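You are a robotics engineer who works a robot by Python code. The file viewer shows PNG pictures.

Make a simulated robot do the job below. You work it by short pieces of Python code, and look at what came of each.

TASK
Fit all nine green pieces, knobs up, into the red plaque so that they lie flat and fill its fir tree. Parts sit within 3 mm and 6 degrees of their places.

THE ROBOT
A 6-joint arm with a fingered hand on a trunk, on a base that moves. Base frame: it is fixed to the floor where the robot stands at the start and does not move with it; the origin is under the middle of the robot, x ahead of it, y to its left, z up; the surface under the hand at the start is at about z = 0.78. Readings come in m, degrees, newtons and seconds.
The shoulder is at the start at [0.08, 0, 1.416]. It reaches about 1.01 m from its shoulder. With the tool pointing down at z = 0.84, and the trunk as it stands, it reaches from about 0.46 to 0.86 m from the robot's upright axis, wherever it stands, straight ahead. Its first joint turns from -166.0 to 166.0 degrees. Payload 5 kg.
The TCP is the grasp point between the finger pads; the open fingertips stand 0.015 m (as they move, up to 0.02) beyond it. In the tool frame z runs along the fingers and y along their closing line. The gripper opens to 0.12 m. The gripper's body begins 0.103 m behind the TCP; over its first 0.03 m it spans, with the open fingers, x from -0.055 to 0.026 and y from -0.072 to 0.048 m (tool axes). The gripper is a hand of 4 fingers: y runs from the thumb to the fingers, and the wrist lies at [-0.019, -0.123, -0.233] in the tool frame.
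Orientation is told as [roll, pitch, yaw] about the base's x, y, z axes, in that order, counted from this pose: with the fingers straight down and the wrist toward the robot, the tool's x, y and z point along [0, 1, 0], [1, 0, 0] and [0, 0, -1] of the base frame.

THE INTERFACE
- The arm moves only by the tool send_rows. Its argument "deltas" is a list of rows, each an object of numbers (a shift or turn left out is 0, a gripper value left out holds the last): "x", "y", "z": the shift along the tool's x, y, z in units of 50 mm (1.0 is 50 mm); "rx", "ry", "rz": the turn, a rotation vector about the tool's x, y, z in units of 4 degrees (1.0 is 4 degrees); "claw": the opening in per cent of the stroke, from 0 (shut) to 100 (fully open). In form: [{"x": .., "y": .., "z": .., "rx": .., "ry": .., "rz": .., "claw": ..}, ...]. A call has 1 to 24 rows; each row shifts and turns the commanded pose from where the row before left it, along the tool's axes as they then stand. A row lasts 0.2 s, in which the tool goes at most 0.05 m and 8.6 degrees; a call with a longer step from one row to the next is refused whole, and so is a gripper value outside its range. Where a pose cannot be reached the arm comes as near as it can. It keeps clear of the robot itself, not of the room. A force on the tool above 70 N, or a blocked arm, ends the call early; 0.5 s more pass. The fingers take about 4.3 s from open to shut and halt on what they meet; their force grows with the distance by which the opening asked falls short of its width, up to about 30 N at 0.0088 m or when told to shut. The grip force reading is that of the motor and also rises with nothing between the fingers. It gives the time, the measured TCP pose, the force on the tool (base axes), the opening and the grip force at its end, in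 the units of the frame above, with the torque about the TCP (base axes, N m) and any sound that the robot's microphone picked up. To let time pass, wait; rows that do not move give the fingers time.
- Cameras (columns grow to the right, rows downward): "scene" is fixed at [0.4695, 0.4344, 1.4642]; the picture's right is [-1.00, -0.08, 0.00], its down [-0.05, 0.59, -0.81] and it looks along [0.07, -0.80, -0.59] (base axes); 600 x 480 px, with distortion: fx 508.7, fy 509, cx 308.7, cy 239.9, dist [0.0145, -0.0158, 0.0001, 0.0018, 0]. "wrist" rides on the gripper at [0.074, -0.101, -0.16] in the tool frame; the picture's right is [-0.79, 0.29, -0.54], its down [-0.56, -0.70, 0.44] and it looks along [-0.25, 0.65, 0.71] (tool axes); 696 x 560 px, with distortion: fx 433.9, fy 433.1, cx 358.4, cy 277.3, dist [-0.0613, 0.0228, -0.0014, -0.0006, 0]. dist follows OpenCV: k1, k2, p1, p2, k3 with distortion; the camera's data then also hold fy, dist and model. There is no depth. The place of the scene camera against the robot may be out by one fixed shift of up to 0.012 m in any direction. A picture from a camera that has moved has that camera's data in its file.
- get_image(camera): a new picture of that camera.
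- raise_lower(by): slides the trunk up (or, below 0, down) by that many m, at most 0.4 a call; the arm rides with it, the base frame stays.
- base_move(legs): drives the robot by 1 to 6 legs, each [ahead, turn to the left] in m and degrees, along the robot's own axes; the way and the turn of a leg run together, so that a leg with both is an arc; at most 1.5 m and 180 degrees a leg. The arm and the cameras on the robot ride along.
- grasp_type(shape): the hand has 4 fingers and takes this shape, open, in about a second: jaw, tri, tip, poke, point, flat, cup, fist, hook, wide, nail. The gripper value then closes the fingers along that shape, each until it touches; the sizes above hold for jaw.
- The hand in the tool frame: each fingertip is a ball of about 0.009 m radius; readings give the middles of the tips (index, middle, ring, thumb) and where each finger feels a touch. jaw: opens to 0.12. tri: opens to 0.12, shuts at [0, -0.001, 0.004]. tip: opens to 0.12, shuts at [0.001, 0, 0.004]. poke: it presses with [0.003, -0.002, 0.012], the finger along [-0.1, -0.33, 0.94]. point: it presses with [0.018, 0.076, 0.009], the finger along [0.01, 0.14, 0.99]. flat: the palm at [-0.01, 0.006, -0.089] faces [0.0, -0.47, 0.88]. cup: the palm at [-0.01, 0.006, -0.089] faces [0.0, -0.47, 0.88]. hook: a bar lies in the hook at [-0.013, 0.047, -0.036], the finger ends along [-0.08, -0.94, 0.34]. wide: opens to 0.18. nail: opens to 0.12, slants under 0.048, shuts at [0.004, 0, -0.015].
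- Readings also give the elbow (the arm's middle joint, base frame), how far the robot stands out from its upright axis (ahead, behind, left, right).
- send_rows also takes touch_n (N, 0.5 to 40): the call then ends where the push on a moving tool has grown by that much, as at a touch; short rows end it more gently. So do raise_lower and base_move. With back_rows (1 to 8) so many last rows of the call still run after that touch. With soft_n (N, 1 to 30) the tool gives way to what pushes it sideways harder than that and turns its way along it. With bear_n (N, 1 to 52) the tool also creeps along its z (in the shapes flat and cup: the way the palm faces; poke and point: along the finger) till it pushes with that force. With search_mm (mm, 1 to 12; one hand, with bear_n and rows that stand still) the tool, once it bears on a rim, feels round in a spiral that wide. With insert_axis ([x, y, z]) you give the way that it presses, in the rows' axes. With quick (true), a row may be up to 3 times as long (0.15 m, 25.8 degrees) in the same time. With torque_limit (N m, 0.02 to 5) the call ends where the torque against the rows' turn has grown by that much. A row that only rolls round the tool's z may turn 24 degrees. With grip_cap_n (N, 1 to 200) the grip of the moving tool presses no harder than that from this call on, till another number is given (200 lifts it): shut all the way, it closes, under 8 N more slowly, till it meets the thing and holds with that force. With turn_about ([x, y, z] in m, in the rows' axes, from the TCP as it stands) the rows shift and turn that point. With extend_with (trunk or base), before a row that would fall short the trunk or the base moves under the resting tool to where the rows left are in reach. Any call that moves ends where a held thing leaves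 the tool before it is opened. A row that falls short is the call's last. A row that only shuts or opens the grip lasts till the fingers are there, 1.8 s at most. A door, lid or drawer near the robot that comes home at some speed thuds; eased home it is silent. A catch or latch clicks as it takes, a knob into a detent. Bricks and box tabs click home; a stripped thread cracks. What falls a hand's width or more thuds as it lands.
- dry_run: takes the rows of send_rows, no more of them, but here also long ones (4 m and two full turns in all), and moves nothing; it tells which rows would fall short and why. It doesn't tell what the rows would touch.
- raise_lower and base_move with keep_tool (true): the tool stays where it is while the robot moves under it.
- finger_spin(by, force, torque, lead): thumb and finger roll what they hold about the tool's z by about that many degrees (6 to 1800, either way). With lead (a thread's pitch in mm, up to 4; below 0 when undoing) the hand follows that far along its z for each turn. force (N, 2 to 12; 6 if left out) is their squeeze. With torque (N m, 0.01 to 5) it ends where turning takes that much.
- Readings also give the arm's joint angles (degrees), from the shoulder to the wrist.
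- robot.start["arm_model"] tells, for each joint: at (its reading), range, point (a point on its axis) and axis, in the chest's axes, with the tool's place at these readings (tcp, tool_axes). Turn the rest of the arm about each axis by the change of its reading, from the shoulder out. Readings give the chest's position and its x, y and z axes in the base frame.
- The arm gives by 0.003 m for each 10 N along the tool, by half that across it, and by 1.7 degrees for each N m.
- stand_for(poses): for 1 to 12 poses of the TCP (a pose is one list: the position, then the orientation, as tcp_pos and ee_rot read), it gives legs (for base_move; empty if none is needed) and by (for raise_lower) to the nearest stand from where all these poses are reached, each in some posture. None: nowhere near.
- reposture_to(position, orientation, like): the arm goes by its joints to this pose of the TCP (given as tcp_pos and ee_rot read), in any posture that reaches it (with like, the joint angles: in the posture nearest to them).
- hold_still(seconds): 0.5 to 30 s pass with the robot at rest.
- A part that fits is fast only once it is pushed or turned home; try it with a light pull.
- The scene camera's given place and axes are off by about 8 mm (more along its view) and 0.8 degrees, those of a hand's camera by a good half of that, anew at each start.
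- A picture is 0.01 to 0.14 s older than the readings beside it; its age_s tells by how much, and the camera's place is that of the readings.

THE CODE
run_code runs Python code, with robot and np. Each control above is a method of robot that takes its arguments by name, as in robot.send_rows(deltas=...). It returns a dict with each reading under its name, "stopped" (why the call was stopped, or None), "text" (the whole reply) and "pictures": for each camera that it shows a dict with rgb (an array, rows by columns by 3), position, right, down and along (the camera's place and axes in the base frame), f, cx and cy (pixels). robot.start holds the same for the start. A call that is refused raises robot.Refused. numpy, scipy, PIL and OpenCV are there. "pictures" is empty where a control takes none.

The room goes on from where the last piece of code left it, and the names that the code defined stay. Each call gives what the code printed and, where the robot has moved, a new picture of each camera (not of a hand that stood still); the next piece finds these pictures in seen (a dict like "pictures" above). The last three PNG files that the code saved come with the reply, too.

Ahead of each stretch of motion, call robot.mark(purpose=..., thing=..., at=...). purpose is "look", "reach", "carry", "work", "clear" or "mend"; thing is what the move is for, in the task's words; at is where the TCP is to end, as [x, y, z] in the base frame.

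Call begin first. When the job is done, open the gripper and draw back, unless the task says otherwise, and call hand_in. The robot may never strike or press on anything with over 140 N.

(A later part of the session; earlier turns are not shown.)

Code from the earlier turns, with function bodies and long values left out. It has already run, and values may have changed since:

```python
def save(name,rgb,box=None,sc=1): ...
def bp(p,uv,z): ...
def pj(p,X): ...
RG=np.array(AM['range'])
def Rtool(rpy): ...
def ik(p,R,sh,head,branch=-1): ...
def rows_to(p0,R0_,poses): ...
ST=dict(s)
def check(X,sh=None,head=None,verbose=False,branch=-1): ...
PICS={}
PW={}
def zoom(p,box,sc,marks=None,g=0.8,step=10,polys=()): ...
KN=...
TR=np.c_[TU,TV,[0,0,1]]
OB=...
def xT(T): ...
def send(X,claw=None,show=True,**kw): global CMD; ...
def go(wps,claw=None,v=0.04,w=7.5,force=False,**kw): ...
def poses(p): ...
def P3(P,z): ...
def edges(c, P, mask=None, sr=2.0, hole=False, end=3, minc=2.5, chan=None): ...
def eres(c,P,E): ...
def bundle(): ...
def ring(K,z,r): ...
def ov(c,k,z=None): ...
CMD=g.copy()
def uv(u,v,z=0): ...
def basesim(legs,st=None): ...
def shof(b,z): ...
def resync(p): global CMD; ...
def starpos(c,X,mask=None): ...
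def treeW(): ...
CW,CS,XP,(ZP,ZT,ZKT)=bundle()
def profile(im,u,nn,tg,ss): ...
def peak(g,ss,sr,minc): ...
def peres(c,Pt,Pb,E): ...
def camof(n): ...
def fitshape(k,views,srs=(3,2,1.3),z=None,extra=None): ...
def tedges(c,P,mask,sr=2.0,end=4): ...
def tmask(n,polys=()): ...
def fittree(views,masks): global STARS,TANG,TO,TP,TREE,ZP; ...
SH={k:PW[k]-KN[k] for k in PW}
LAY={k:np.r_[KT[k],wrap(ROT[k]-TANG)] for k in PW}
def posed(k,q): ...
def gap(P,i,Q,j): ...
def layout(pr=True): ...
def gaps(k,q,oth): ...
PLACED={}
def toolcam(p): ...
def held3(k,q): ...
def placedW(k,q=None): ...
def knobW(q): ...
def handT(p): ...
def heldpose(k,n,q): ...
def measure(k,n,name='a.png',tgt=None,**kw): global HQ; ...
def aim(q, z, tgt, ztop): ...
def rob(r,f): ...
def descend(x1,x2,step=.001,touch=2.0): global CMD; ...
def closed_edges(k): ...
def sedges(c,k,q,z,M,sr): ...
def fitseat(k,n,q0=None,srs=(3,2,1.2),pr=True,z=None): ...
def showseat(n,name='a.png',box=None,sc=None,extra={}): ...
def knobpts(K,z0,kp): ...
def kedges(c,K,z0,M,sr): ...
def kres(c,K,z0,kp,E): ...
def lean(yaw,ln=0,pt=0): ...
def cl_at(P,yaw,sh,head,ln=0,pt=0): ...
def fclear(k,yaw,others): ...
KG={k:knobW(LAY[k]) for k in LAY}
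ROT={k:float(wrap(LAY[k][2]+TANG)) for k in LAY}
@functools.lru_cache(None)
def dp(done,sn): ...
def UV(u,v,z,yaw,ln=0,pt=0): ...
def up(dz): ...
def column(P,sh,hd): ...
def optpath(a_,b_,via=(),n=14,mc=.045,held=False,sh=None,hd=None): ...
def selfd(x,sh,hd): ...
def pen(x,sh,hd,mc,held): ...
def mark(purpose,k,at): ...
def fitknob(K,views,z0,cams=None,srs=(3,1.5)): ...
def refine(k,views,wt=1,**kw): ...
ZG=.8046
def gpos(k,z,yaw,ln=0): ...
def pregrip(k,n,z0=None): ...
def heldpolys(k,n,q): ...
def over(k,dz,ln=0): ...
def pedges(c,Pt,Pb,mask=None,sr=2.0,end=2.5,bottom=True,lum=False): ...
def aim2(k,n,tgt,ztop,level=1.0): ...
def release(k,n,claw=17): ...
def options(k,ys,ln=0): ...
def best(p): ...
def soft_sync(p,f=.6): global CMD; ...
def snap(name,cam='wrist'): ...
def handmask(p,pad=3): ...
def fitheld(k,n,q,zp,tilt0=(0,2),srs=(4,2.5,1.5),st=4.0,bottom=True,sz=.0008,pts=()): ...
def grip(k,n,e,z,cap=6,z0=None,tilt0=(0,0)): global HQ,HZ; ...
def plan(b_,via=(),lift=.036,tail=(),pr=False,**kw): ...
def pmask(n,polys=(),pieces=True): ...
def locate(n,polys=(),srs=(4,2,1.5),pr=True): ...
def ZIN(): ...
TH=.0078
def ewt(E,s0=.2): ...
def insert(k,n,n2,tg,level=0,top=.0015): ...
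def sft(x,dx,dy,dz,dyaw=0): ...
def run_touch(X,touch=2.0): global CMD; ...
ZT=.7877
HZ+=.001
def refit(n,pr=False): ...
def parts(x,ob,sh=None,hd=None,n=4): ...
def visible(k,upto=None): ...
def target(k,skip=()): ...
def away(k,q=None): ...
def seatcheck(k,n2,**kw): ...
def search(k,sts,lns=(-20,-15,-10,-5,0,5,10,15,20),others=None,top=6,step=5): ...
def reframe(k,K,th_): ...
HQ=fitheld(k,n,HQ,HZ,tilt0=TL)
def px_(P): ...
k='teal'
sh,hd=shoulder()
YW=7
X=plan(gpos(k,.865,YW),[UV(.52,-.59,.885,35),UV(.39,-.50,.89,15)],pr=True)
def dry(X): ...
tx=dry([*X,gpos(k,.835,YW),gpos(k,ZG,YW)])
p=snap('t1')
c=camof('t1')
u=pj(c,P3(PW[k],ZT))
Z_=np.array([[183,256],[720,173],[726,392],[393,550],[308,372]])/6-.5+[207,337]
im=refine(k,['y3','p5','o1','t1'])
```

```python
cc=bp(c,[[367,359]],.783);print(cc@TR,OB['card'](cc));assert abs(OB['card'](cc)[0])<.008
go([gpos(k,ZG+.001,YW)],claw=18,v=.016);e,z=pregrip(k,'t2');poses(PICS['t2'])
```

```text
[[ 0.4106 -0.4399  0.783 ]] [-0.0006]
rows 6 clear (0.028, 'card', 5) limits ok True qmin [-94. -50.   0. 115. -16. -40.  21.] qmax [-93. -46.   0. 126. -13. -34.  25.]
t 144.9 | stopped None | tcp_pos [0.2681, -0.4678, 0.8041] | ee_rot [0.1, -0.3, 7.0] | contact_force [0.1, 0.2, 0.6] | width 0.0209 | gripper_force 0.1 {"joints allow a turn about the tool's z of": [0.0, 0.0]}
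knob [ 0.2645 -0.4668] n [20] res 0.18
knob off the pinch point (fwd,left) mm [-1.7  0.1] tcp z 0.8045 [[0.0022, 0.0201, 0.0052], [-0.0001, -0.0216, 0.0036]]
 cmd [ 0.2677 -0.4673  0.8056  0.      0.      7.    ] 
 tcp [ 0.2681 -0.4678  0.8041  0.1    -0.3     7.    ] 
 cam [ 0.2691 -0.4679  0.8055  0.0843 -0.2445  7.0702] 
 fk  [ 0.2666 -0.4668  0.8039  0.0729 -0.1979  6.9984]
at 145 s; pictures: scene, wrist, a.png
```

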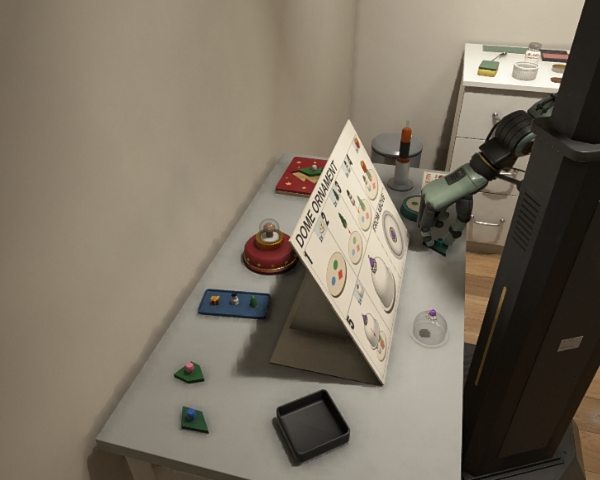

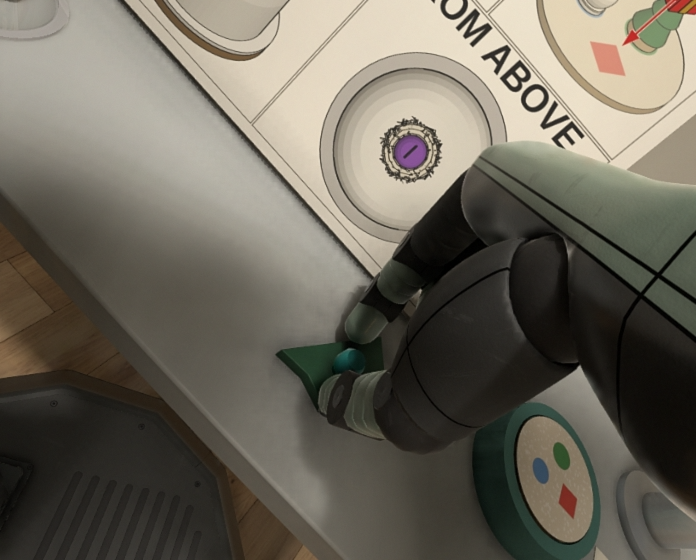

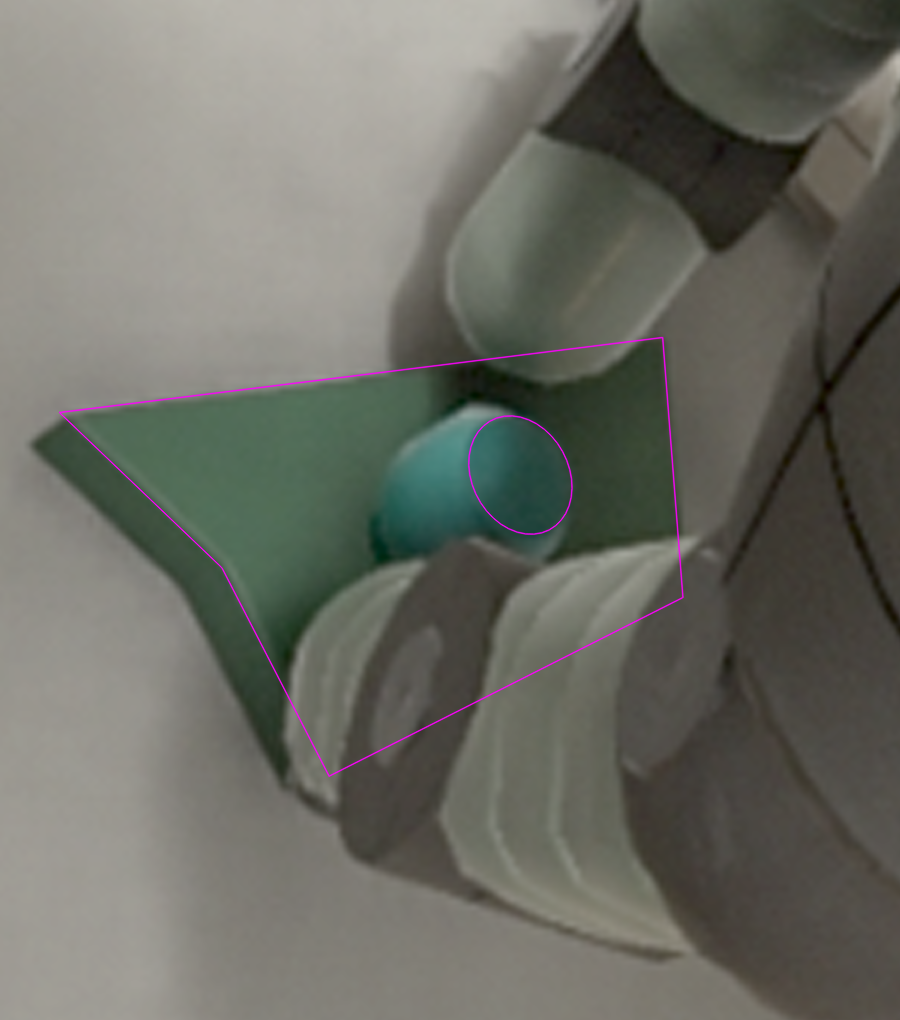

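```python
im=refine(k,['p5','o1','t2','t1']);print(np.round(SH[k]*1000,1).tolist())
grip(k,'t3',e*.7,z);poses(PICS['t3']);print(over(k,.025))
X=plan(over(k,.045),[UV(.39,-.49,.92,3,-10,10),UV(.50,-.57,.95,0,-10,10),UV(.63,-.61,.89,0)],tail=[over(k,.022)],pr=True,held=True,mc=.04)
```

```text
teal n [53, 74, 92, 117] rms [0.17, 0.05, 0.16, 0.13] off [[2.3, -0.3], [-1.0, 0.2], [-0.4, -0.4], [0.7, 0.4]] 
   len [60.8 24.3 39.7 17.9 17.5] ang [ 52.8  74.2 117.1  93.9 202. ]
knob [ 0.266  -0.4665] n [31] res 0.19
wall gap, piece gap [0.852  1.0602]
teal [0.1191 0.0089 6.1792] {'w3': [0.8, 0.9], 'w4': [0.8, 0.9], 'w5': [1.1, 1.2], 'pink': [1.3, 1.2], 'grey': [1.0, 0.9]}
[[-10.0, 29.3], [34.1, -12.5], [13.1, -25.0], [-20.4, -3.8], [-11.9, 11.9]]
t 146.4 | stopped None | tcp_pos [0.2666, -0.4664, 0.805] | ee_rot [0.1, -0.3, 7.0] | contact_force [-0.9, -0.3, 0.3] | width 0.0084 | gripper_force 6.0 {'touch': [[0.0015, 0.007, 0.005], None, None, [0.0006, -0.0054, 0.0032]], "joints allow a turn about the tool's z of": [0.0, 0.0]}
[[0.0022, 0.0133, 0.0055], [0.0004, -0.0137, 0.0028]] -0.016456336260752123
held [  0.11   0.7  -17.34  -5.19  -0.98   0.65] sd [0.3 0.2 0.4 0.4 0.4 0.5] knob 17 0.65 {(4, 0.0): (16, -0.1), (0, 0.0): (25, 0.1), (3, 1.0): (17, 0.0), (3, 0.0): (9, 0.47), (1, 0.0): (7, 0.06), (4, 1.0): (16, 0.38)}
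 cmd [ 0.2665 -0.4673  0.8057  0.      0.      7.    ] 
 tcp [ 0.2666 -0.4664  0.805   0.1    -0.3     7.    ] 
 cam [ 0.2673 -0.4683  0.8045  0.1142 -0.3354  6.9534] 
 fk  [ 0.2658 -0.4671  0.8038  0.0512 -0.2056  6.9688]
[ 0.5886 -0.7404  0.8456  0.      0.      0.7802]
rows 17 clear (0.032, 'card', 0) limits ok True qmin [-94. -49.   0.  84. -25. -73. -42.] qmax [-37.   7.   0. 133.  24. -34.  25.]
every row is in reach
clr [32, 38, 44, 46, 41, 38, 42, 43, 37, 41, 57, 40, 40, 60, 48, 35, 35] cam 0.104
[[  0.344  -0.414   0.813   0.      0.      7.   ]
 [  0.344  -0.414   0.837   0.      0.      7.   ]
 [  0.364  -0.454   0.875  -4.62    0.145  -3.033]
 [  0.415  -0.5     0.908 -11.059   0.801 -15.553]
 [  0.487  -0.528   0.922 -15.768   2.096 -22.8  ]
 [  0.559  -0.558   0.917 -12.783   2.591 -19.234]
 [  0.627  -0.593   0.898  -6.27    1.501 -10.161]
 [  0.695  -0.622   0.873  -0.943   0.253  -0.95 ]
 [  0.708  -0.627   0.843   0.      0.      0.78 ]]
at 146 s; pictures: scene, wrist, a.png
```

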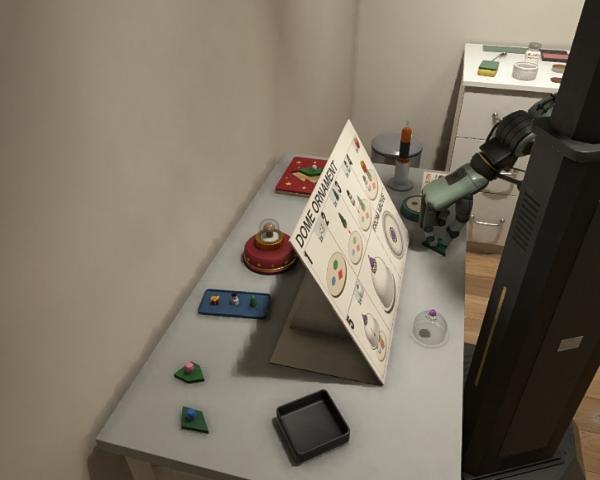

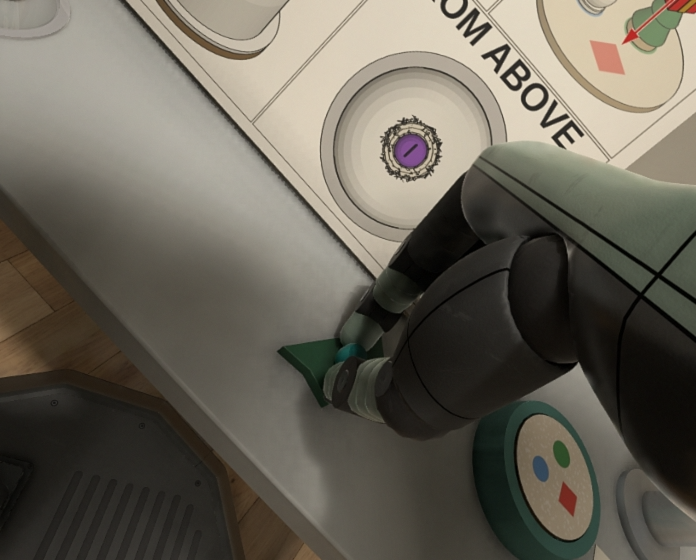

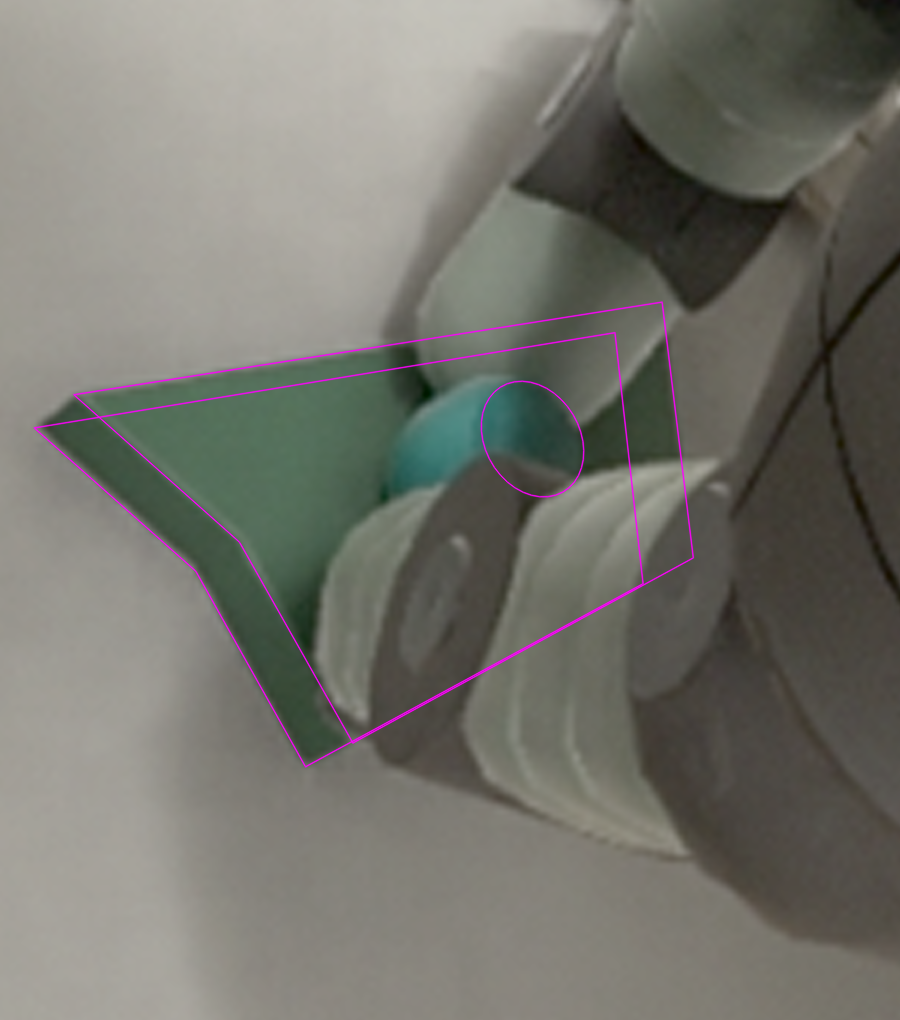

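```python
mark('carry',k,over(k,-.006));r=send(X)
n='t4';p=snap(n);print(p['pin']);TL=(-1,1)
HQ=fitheld(k,n,HQ,HZ,tilt0=TL)
locate(n,heldpolys(k,n,HQ)[:2]);tg=target(k)
q,z=measure(k,n,tgt=tg,sz=.0005,tilt0=TL);showseat(n,'b.png')
```

```text
t 150.2 | stopped None | tcp_pos [0.5881, -0.7414, 0.8423] | ee_rot [0.2, 0.1, 0.5] | contact_force [-0.4, -0.6, -0.7] | width 0.0075 | gripper_force 5.8 {'touch': [[0.0017, 0.0056, 0.005], None, None, [0.0008, -0.006, 0.0031]], "joints allow a turn about the tool's z of": [160.0, -90.0]}
[-0.0005  0.001 ]
held [ -0.54   0.78 -17.51  -5.07  -0.69   1.06] sd [0.3 0.2 0.4 0.4 0.4 0.5] knob 16 0.17 {(4, 0.0): (16, 0.01), (0, 0.0): (25, 0.1), (3, 1.0): (16, 0.21), (3, 0.0): (9, -0.2), (1, 0.0): (6, 0.09), (4, 1.0): (16, 0.47)}
loc [-0.53  0.86  0.23  0.1  -0.16  0.99] stars 4 {0: 0.44, 2: 1.07, 3: -0.02, 4: -0.12, 10: 0.01}
target [ 0.15  0.02 -0.03] {'w3': [1.0, 1.0], 'w4': [0.6, 0.8], 'w5': [1.0, 1.1], 'grey': [1.2, 1.0]}
held [ -0.78   0.92 -17.13  -5.03  -0.63   1.12] sd [0.3 0.2 0.4 0.4 0.4 0.5] knob 16 0.19 {(4, 0.0): (17, 0.08), (0, 0.0): (25, 0.11), (3, 1.0): (16, 0.31), (3, 0.0): (9, -0.16), (1, 0.0): (6, 0.11), (4, 1.0): (17, 0.59)}
loc [-0.53  0.86  0.23  0.1  -0.16  0.99] stars 4 {0: 0.44, 2: 1.07, 3: -0.02, 4: -0.12, 10: 0.01}
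piece-target (mm,mm,deg) [-1.8  -1.5  -0.02] underside over rim mm 22.76 tilt 1.3 
 gaps {'w3': [-0.8, -0.7], 'w4': [2.9, 3.1], 'w5': [0.9, 1.0], 'grey': [-1.0, -1.1]}
at 150 s; pictures: scene, wrist, a.png, b.png
```

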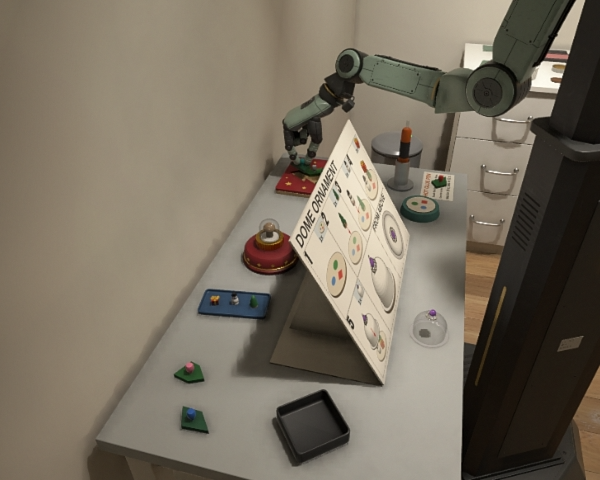

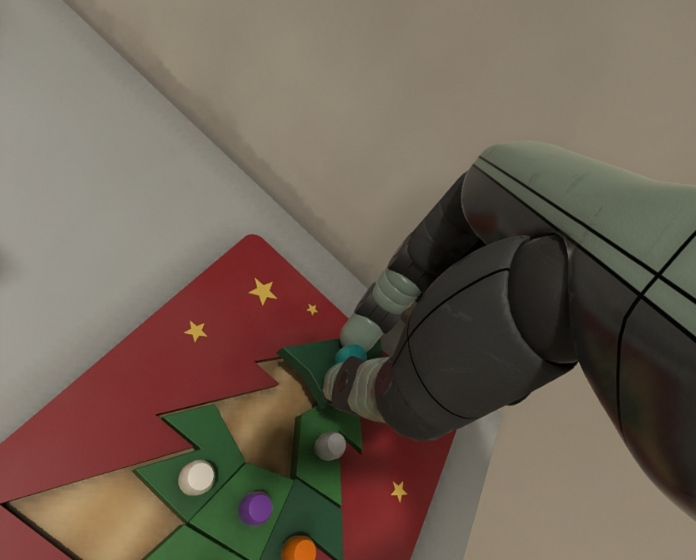

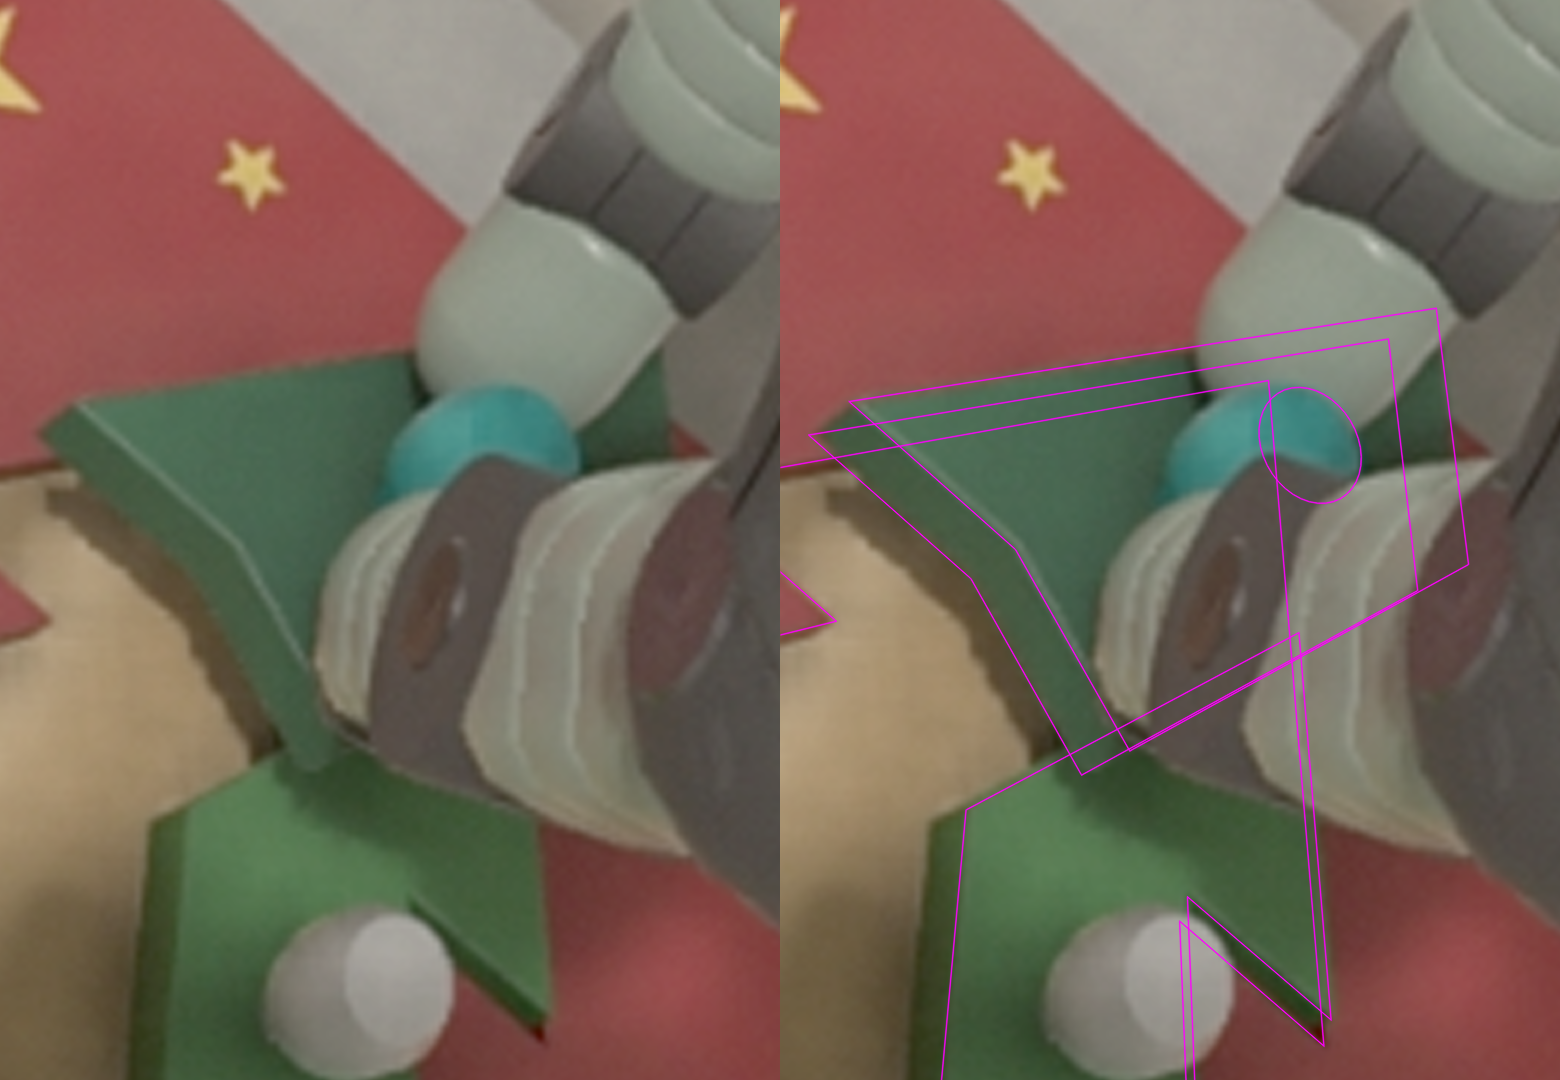

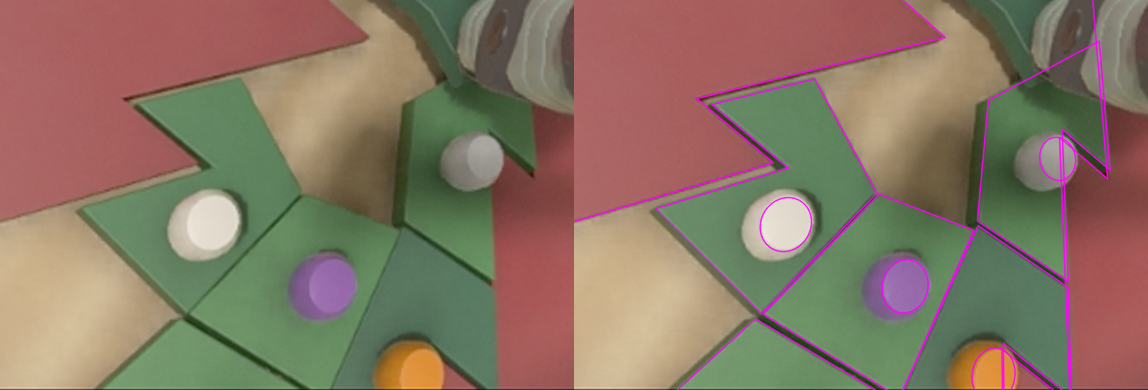

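```python
t1=tg+np.r_[away(k)['grey']*.0006,0]
X=[aim2(k,n,t1,ZP+TH+h/1000,level=.5) for h in (18.5,14,9.5,5.8,3.5,2.1,1.4)]
print(X[-1]);assert check(X)
r=run_touch(X);n='t5';p=snap(n);poses(p);q,z=measure(k,n,tgt=tg,sz=.0005,tilt0=TL)
```

```text
[ 0.5908 -0.7389  0.8212  0.2298 -0.6317  0.7954]
rows 7 clear (0.034, 'wall', 0) limits ok True qmin [-37.   7.   0.  80.  25. -61. -44.] qmax [-37.   7.   0.  83.  25. -58. -42.]
151.8 None [-0.8, -0.7, 1.2] [[0.002, 0.0064, 0.0048], None, None, [0.0003, -0.0058, 0.004]]
 cmd [ 0.5908 -0.7389  0.8212  0.2298 -0.6317  0.7954] 
 tcp [ 0.591  -0.7394  0.8206  0.3    -0.3     0.6   ] 
 cam [ 0.5895 -0.7401  0.8194  0.2002 -0.5449  0.5791] 
 fk  [ 0.5895 -0.7384  0.8193  0.1644 -0.3382  0.6533]
held [ -0.85   0.74 -16.86  -5.22  -1.57   0.79] sd [0.3 0.2 0.4 0.4 0.4 0.5] knob 17 0.27 {(4, 0.0): (17, 0.23), (0, 0.0): (25, -0.02), (3, 1.0): (17, 0.23), (3, 0.0): (9, -0.1), (1, 0.0): (7, -0.01), (4, 1.0): (1, -1.28)}
loc [-0.33  0.47 -0.68  0.3  -0.32  0.92] stars 3 {0: 0.28, 2: 0.91, 10: 0.08}
piece-target (mm,mm,deg) [ 0.49  1.   -0.2 ] underside over rim mm 0.62 tilt 1.4 
 gaps {'w3': [1.5, 1.6], 'w4': [-0.5, -0.1], 'w5': [1.4, 1.6], 'grey': [2.2, 2.2]}
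at 152 s; pictures: scene, wrist, a.png
```

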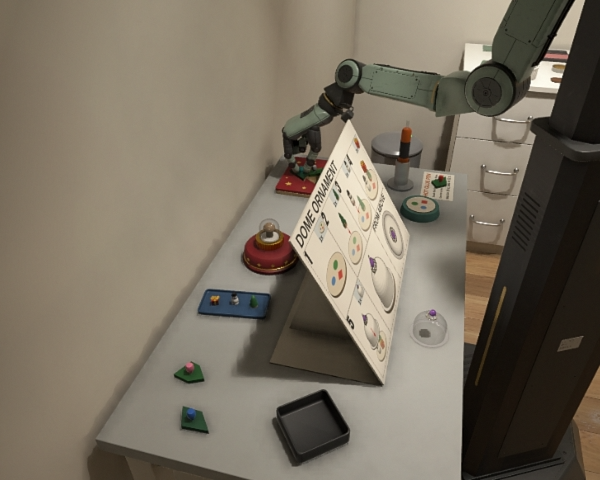

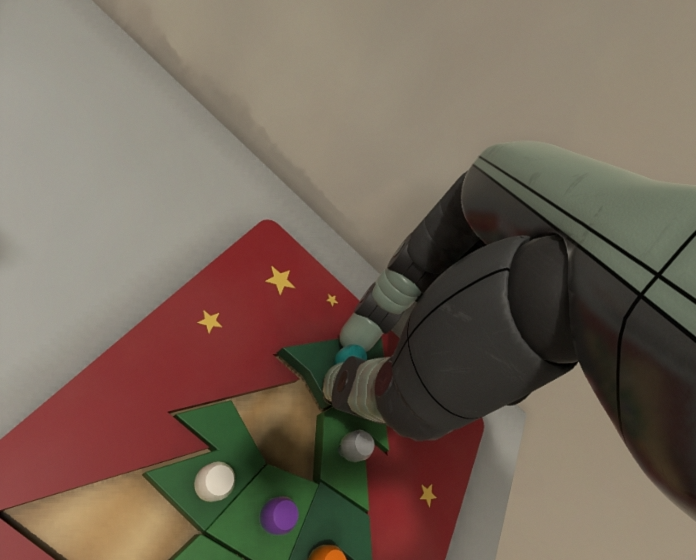

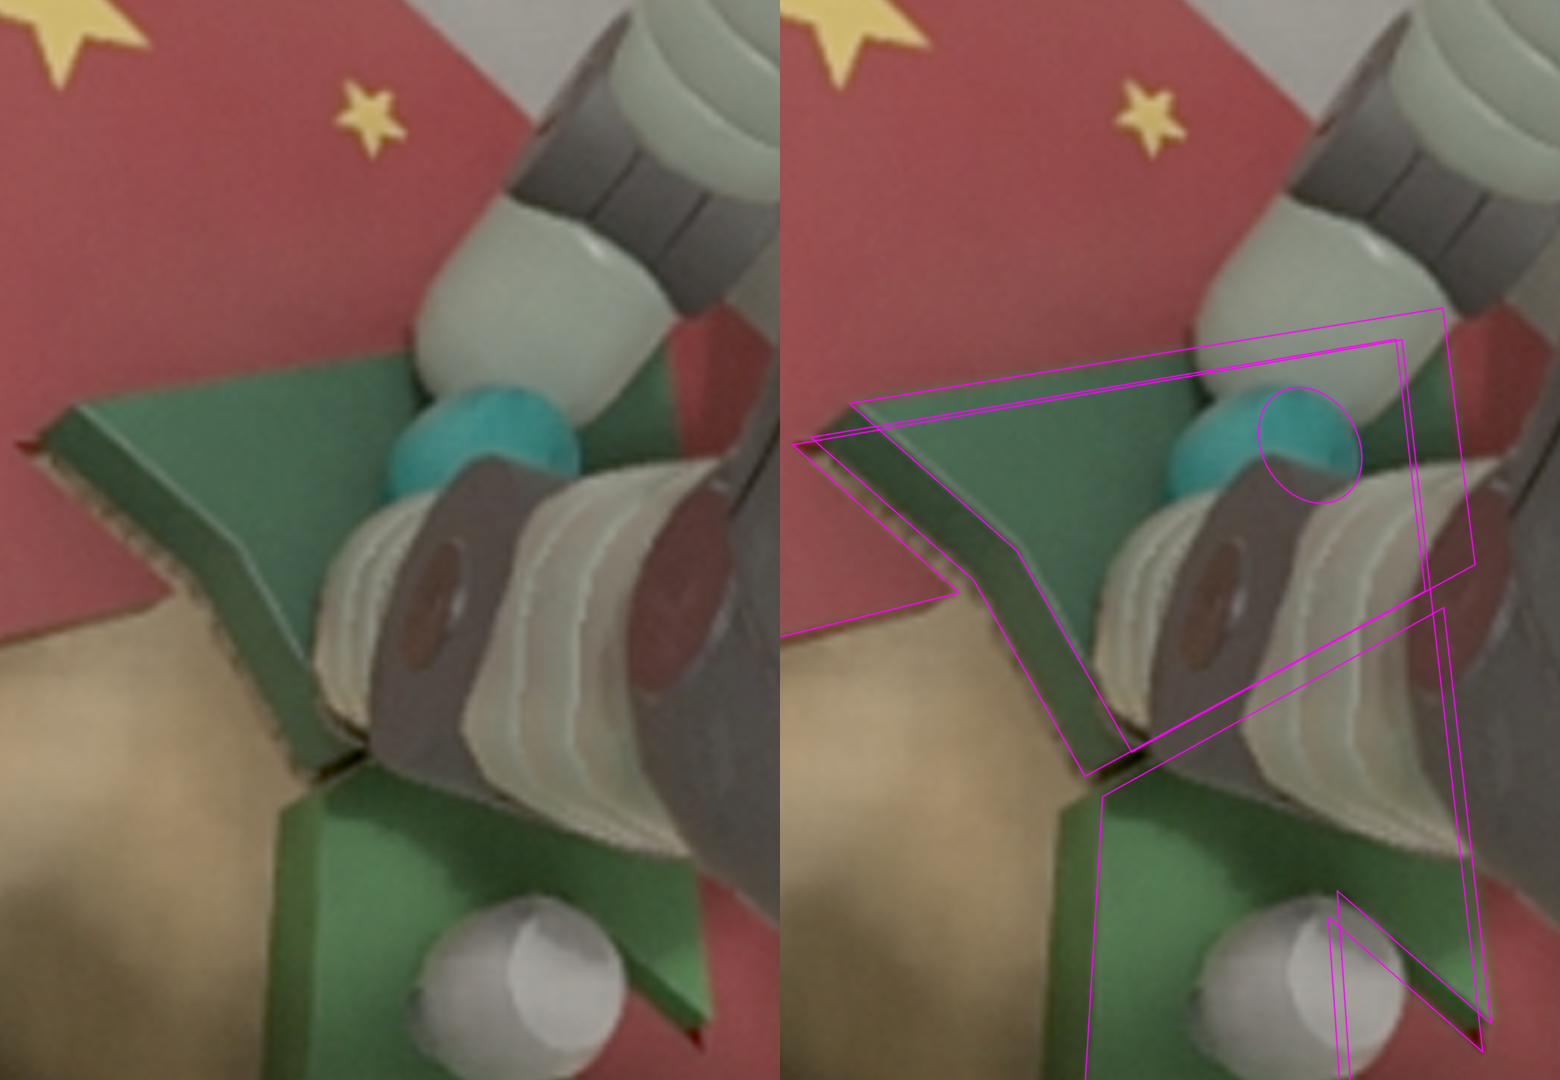

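```python
x0=CMD.copy();X=[sft(x0,-.3,-.7,.2,.1),sft(x0,-.55,-1.3,.2,.2)]+[sft(x0,-.55,-1.3,-d,.2) for d in (.6,1.5,2.6,3.8,5,6,6.8,7.5)]
r=run_touch(X);q=seatcheck(k,'t6',tilt0=TL)
```

```text
154.3 stopped in row 10: the force on the tool changed by as much as was asked; the commanded pose now lies on the row's line, as far along as the tool got [0.9, 0.4, 0.1] [[0.002, 0.0056, 0.0054], None, None, [0.001, -0.0059, 0.0032]]
loc [-0.4   0.41 -1.38 -0.44 -0.8   1.1 ] stars 3 {0: 0.43, 2: -0.06, 10: 0.16}
top over seated height mm 0.6
yellow [-0.6  -0.04 -0.03] purple [-0.36 -0.98 -0.41] orange [ 0.15 -0.46 -0.82] white [-0.2  -1.34  0.06] grey [ 0.55 -0.44 -0.2 ] 
seat teal [-0.08 -1.09 -1.9 ] sd [0.15 0.24 0.51] {0: (2, 0.38), 1: (1, -0.93), 3: (9, -0.12), 4: (17, 0.16)} 
     {'w3': [1.1, 1.7], 'w4': [0.8, 3.0], 'w5': [-0.5, 0.4], 'grey': [-0.7, 0.4]}
at 154 s; pictures: scene, wrist, a.png
```

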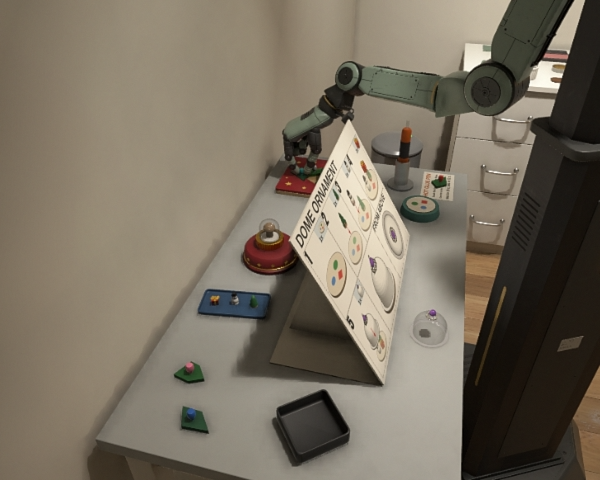

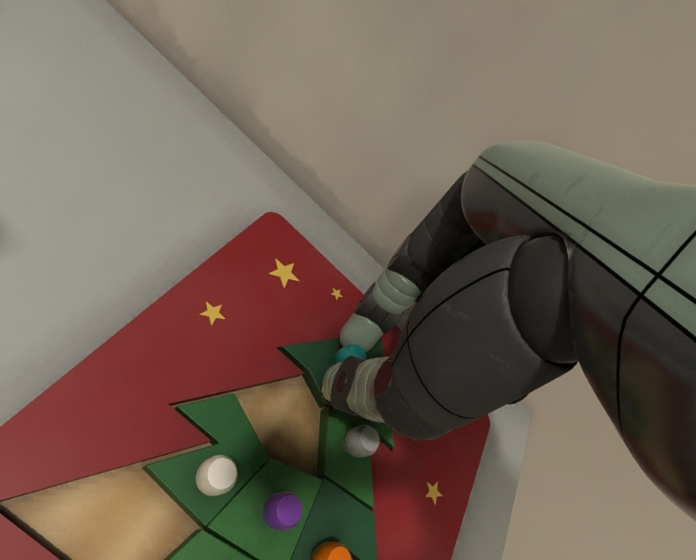

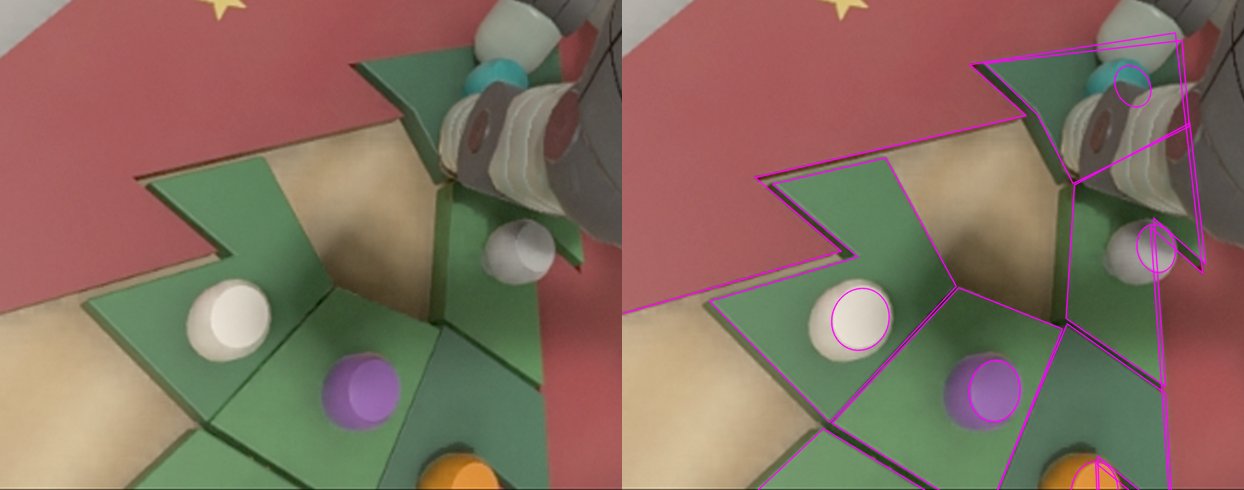

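```python
q,z=measure(k,'t6',tgt=LAY[k],sz=.0005,tilt0=TL,bottom=False);print(gaps('pink',LAY['pink'],{**PLACED,k:q}))
```

```text
held [ -0.85   1.24 -16.86  -6.14  -0.74   0.03] sd [0.3 0.2 0.4 0.4 0.4 0.5] knob 15 0.34 {(1, 0.0): (7, -0.04), (4, 0.0): (17, 0.13), (3, 0.0): (10, -0.06), (0, 0.0): (25, 0.04)}
loc [-0.4   0.41 -1.38 -0.44 -0.8   1.1 ] stars 3 {0: 0.43, 2: -0.06, 10: 0.16}
piece-target (mm,mm,deg) [ 0.14  0.17 -0.74] underside over rim mm -5.32 tilt 0.7 
 gaps {'w3': [1.1, 1.4], 'w4': [0.2, 1.1], 'w5': [0.8, 1.3], 'grey': [1.0, 1.3]}
{'w2': [0.8, 0.9], 'white': [0.8, 1.0], 'teal': [1.3, 1.2], 'grey': [1.6, 1.5], 'purple': [2.0, 1.7]}
at 154 s; pictures: a.png
```

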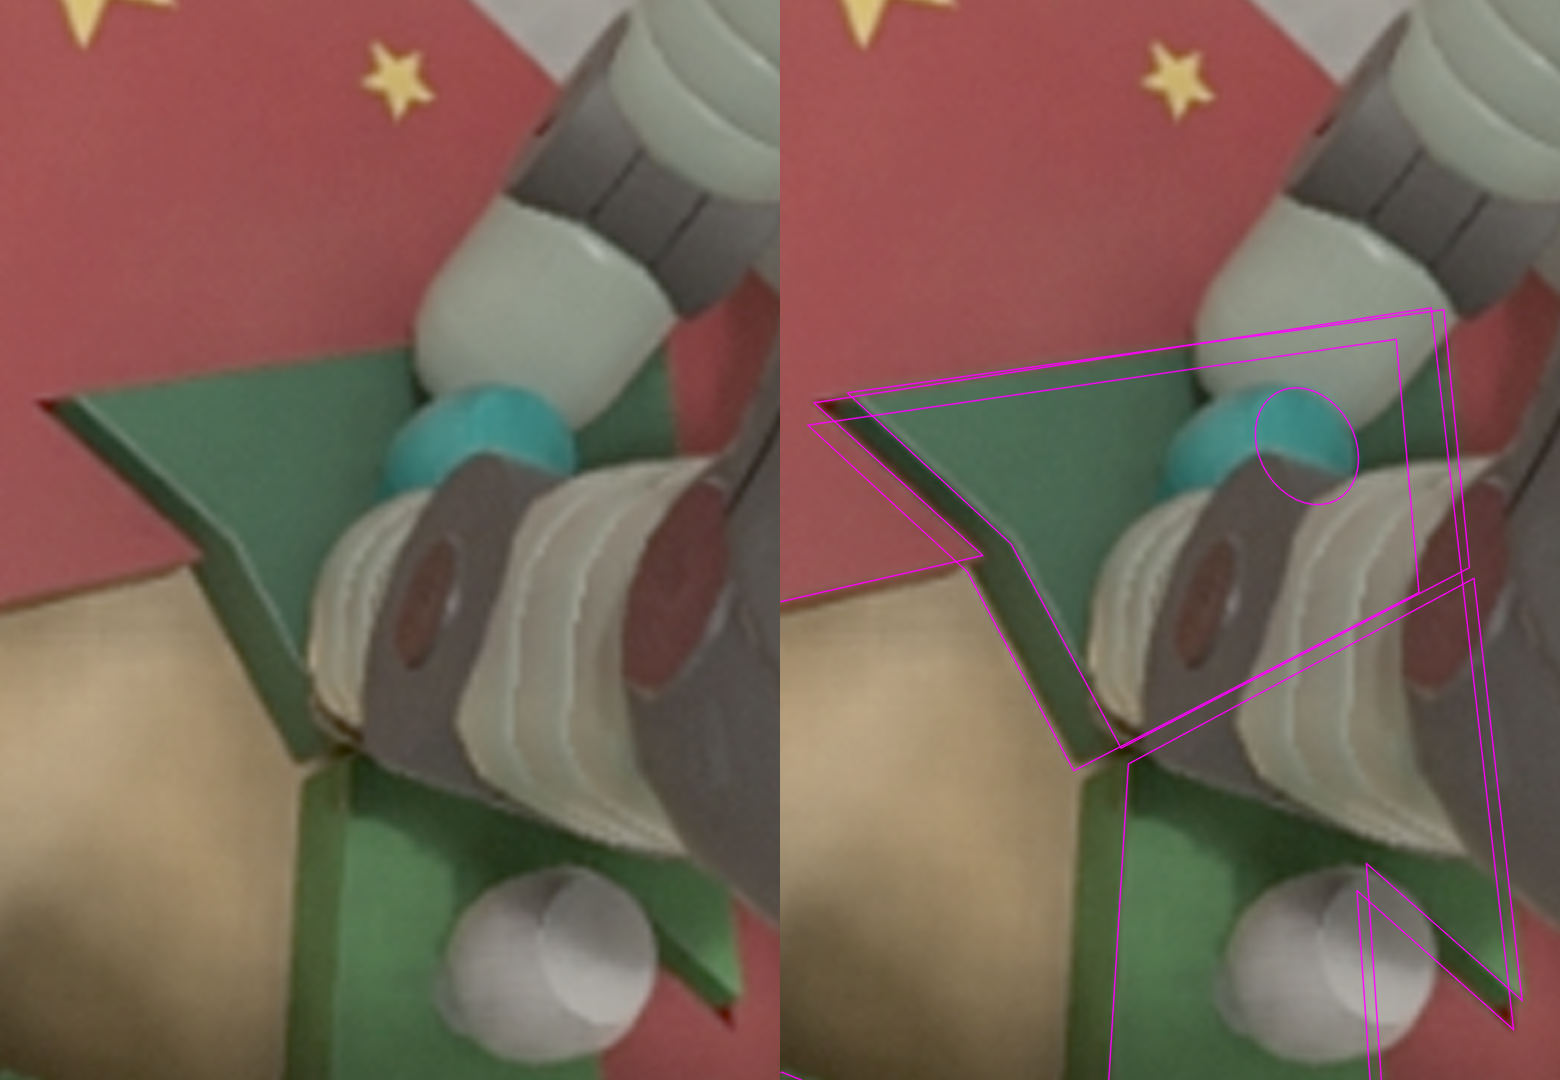

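```python
PLACED[k]=q;mark('clear',k,up(.036));xs=sft(CMD,.4,0,-.4,.3);r=send([xs,xs],claw=[None,16])
p=snap('t7');locate('t7',heldpolys(k,'t7',HQ)[:1]);print(fitseat(k,'t7',q)-LAY[k]);showseat('t7')
k='red'
for ln in (0,10): options(k,[100,105,110,115],ln)
for ln,y_ in ((0,-117),(0,-122),(5,-119),(10,-122),(10,-127)): print(ln,y_,dry([up(.05),np.r_[uv(.5,-.55,1.0),0,0,-40],gpos(k,.93,-80,0),gpos(k,.86,y_,ln),gpos(k,ZG,y_,ln)]))
```

```text
t 155.9 | stopped None | tcp_pos [0.5895, -0.7407, 0.8142] | ee_rot [0.2, -0.4, 1.0] | contact_force [-0.9, -0.1, 0.4] | width 0.0207 | gripper_force 0.1 {'touch': [None, None, None, [-0.0023, -0.0237, 0.0157]], "joints allow a turn about the tool's z of": [150.0, -80.0]}
loc [-0.59  0.49 -1.31 -0.22 -0.02  0.09] stars 3 {0: 0.46, 2: -0.03, 10: 0.14}
seat teal [ 0.17 -0.82 -1.34] sd [0.13 0.16 0.36] {0: (3, -1.01), 1: (7, -0.29), 3: (8, -0.16), 4: (17, 0.08)} 
     {'w3': [1.3, 1.7], 'w4': [0.7, 2.3], 'w5': [-0.2, 0.5], 'grey': [-0.1, 0.6]}
[ 0.0002 -0.0008 -1.3447]
place 100 fing 7.9 (0.064, 'mush', [-38.0, 20.0, 0.0, 62.0, 27.0, -108.0, -132.0], 0.328, 0.094) | pick -127 (0.007, 'glue', [-35.0, -23.0, 0.0, 106.0, -37.0, -85.0, 94.0], 0.091, 0.116)
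place 105 fing 6.1 (0.062, 'mush', [-39.0, 21.0, 0.0, 60.0, 25.0, -109.0, -136.0], 0.331, 0.098) | pick -122 (0.012, 'glue', [-35.0, -24.0, 0.0, 107.0, -37.0, -81.0, 90.0], 0.082, 0.116)
place 110 fing 4.2 (0.061, 'mush', [-40.0, 22.0, 0.0, 59.0, 23.0, -110.0, -141.0], 0.334, 0.101) | pick -117 (0.019, 'glue', [-34.0, -26.0, 0.0, 108.0, -37.0, -77.0, 85.0], 0.073, 0.116)
place 115 fing 2.4 (0.061, 'mush', [-41.0, 23.0, 0.0, 57.0, 21.0, -111.0, -145.0], 0.336, 0.104) | pick -112 (0.025, 'glue', [-32.0, -27.0, 0.0, 109.0, -37.0, -72.0, 80.0], 0.063, 0.116)
place 100 fing 7.9 (0.057, 'wall', [-41.0, 26.0, 0.0, 51.0, 22.0, -108.0, -127.0], 0.351, 0.088) | pick -127 (0.019, 'glue', [-35.0, -28.0, 0.0, 108.0, -39.0, -74.0, 102.0], 0.062, 0.116)
place 105 fing 6.1 (0.049, 'wall', [-42.0, 27.0, 0.0, 50.0, 20.0, -109.0, -131.0], 0.352, 0.092) | pick -122 (0.027, 'glue', [-33.0, -29.0, 0.0, 109.0, -38.0, -69.0, 97.0], 0.051, 0.116)
place 110 fing 4.2 (0.042, 'wall', [-43.0, 27.0, 0.0, 48.0, 18.0, -110.0, -135.0], 0.353, 0.096) | pick -117 (0.035, 'glue', [-31.0, -31.0, 0.0, 109.0, -37.0, -64.0, 91.0], 0.04, 0.116)
place 115 fing 2.4 (0.035, 'wall', [-44.0, 28.0, 0.0, 47.0, 16.0, -110.0, -139.0], 0.353, 0.099) | pick -112 (0.042, 'glue', [-27.0, -32.0, 0.0, 110.0, -36.0, -59.0, 84.0], 0.029, 0.116)
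0 -117 would fall short: row 2, 3, 4, 5 (row 2: the arm would meet the robot's body; short by 0.061 m and 10.0 degrees; no clear posture reaches the last pose from here; it does with the base 0.1 m ahead and 0.0 to the left; it does with the tool turned by [-29.0, -9.0, 0.0] degrees about the base axes; with extend_with the robot looks for a place from which the rows are in reach)
0 -122 would fall short: row 2, 3, 4, 5 (row 2: the arm would meet the robot's body; short by 0.061 m and 10.0 degrees; no clear posture reaches the last pose from here; it does with the base 0.1 m ahead and 0.0 to the left; it does with the tool turned by [-3.0, 15.0, 0.0] degrees about the base axes; with extend_with the robot looks for a place from which the rows are in reach)
5 -119 would fall short: row 2, 3, 4, 5 (row 2: the arm would meet the robot's body; short by 0.061 m and 10.0 degrees; no clear posture reaches the last pose from here; it does with the base 0.1 m ahead and 0.0 to the left; it does with the tool turned by [-29.0, -8.0, -2.0] degrees about the base axes; with extend_with the robot looks for a place from which the rows are in reach)
10 -122 would fall short: row 2, 3, 4, 5 (row 2: the arm would meet the robot's body; short by 0.061 m and 10.0 degrees; no clear posture reaches the last pose from here; it does with the base 0.1 m ahead and 0.0 to the left; it does with the tool turned by [-29.0, -7.0, -4.0] degrees about the base axes; with extend_with the robot looks for a place from which the rows are in reach)
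10 -127 would fall short: row 2, 3, 4, 5 (row 2: the arm would meet the robot's body; short by 0.061 m and 10.0 degrees; no clear posture reaches the last pose from here; it does with the base 0.1 m ahead and 0.0 to the left; it does with the tool turned by [-29.0, -4.0, -4.0] degrees about the base axes; with extend_with the robot looks for a place from which the rows are in reach)
at 156 s; pictures: scene, wrist, a.png
```

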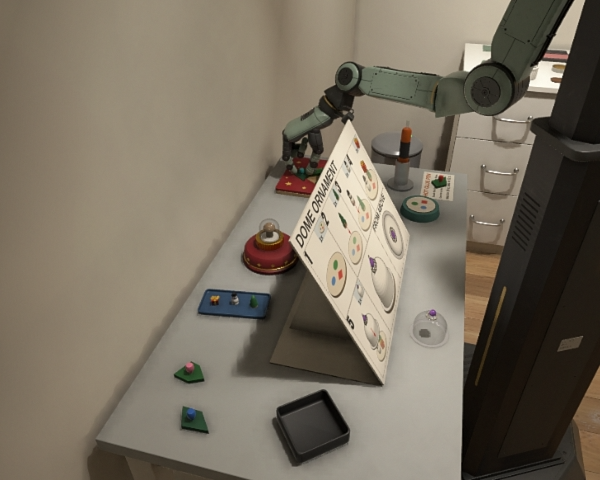

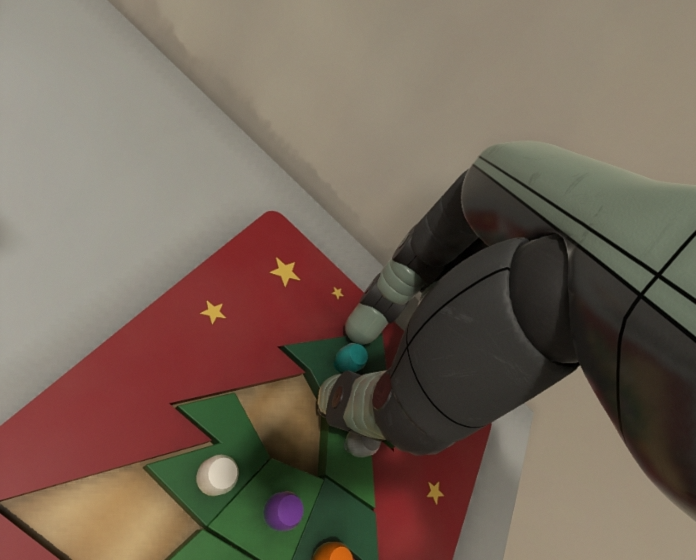

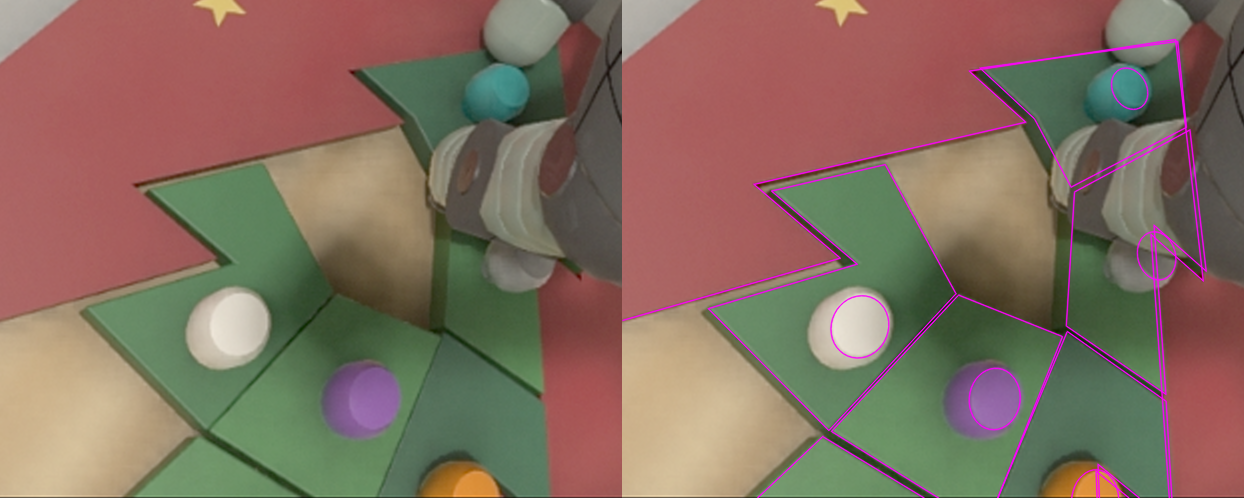

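```python
print(RG)
for l in ('red','blue','pink'): print(l,np.r_[KN[l],0]@TR,np.r_[KG[l],0]@TR,ROT[l])
oth=[l for l in LAY]
for l in ('red','blue','pink'): print(l,[(y_,round(fclear(l,y_,[o for o in oth if o!=l])*1000)) for y_ in range(-180,180,10)])
```

```text
[[-164.  164.]
 [ -66.  124.]
 [   0.    0.]
 [   2.  147.]
 [-164.  164.]
 [-115.  115.]
 [-172.  172.]]
red [ 0.3549 -0.7002  0.    ] [ 0.6013 -0.5874  0.    ] -133.36847981752294
blue [0.6809 0.1132 0.    ] [ 0.605  -0.6753  0.    ] 86.49202008584768
pink [0.7204 0.0341 0.    ] [ 0.6725 -0.6205  0.    ] 81.29934932062076
red [(-180, 7), (-170, 10), (-160, 14), (-150, 18), (-140, 18), (-130, 14), (-120, 11), (-110, 9), (-100, 8), (-90, 9), (-80, 6), (-70, 3), (-60, 0), (-50, -1), (-40, -1), (-30, 0), (-20, 3), (-10, 6), (0, 10), (10, 13), (20, 16), (30, 19), (40, 19), (50, 15), (60, 12), (70, 9), (80, 7), (90, 7), (100, 8), (110, 4), (120, 1), (130, -2), (140, -3), (150, -2), (160, 0), (170, 3)]
blue [(-180, -4), (-170, -6), (-160, -7), (-150, -5), (-140, -3), (-130, 1), (-120, 4), (-110, 1), (-100, 0), (-90, 1), (-80, 3), (-70, 6), (-60, 9), (-50, 12), (-40, 8), (-30, 5), (-20, 1), (-10, -2), (0, -4), (10, -5), (20, -5), (30, -3), (40, 0), (50, 4), (60, 3), (70, 2), (80, 2), (90, 3), (100, 6), (110, 9), (120, 12), (130, 14), (140, 10), (150, 7), (160, 3), (170, -1)]
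pink [(-180, -1), (-170, 0), (-160, 1), (-150, 3), (-140, 6), (-130, 4), (-120, 0), (-110, -3), (-100, -5), (-90, -6), (-80, -5), (-70, -3), (-60, 0), (-50, 3), (-40, 1), (-30, -1), (-20, -2), (-10, 0), (0, 0), (10, -2), (20, -2), (30, 0), (40, 3), (50, 5), (60, 2), (70, -2), (80, -5), (90, -7), (100, -7), (110, -6), (120, -3), (130, 1), (140, 1), (150, -2), (160, -3), (170, -3)]
at 156 s; pictures: none, as the robot has not moved
```

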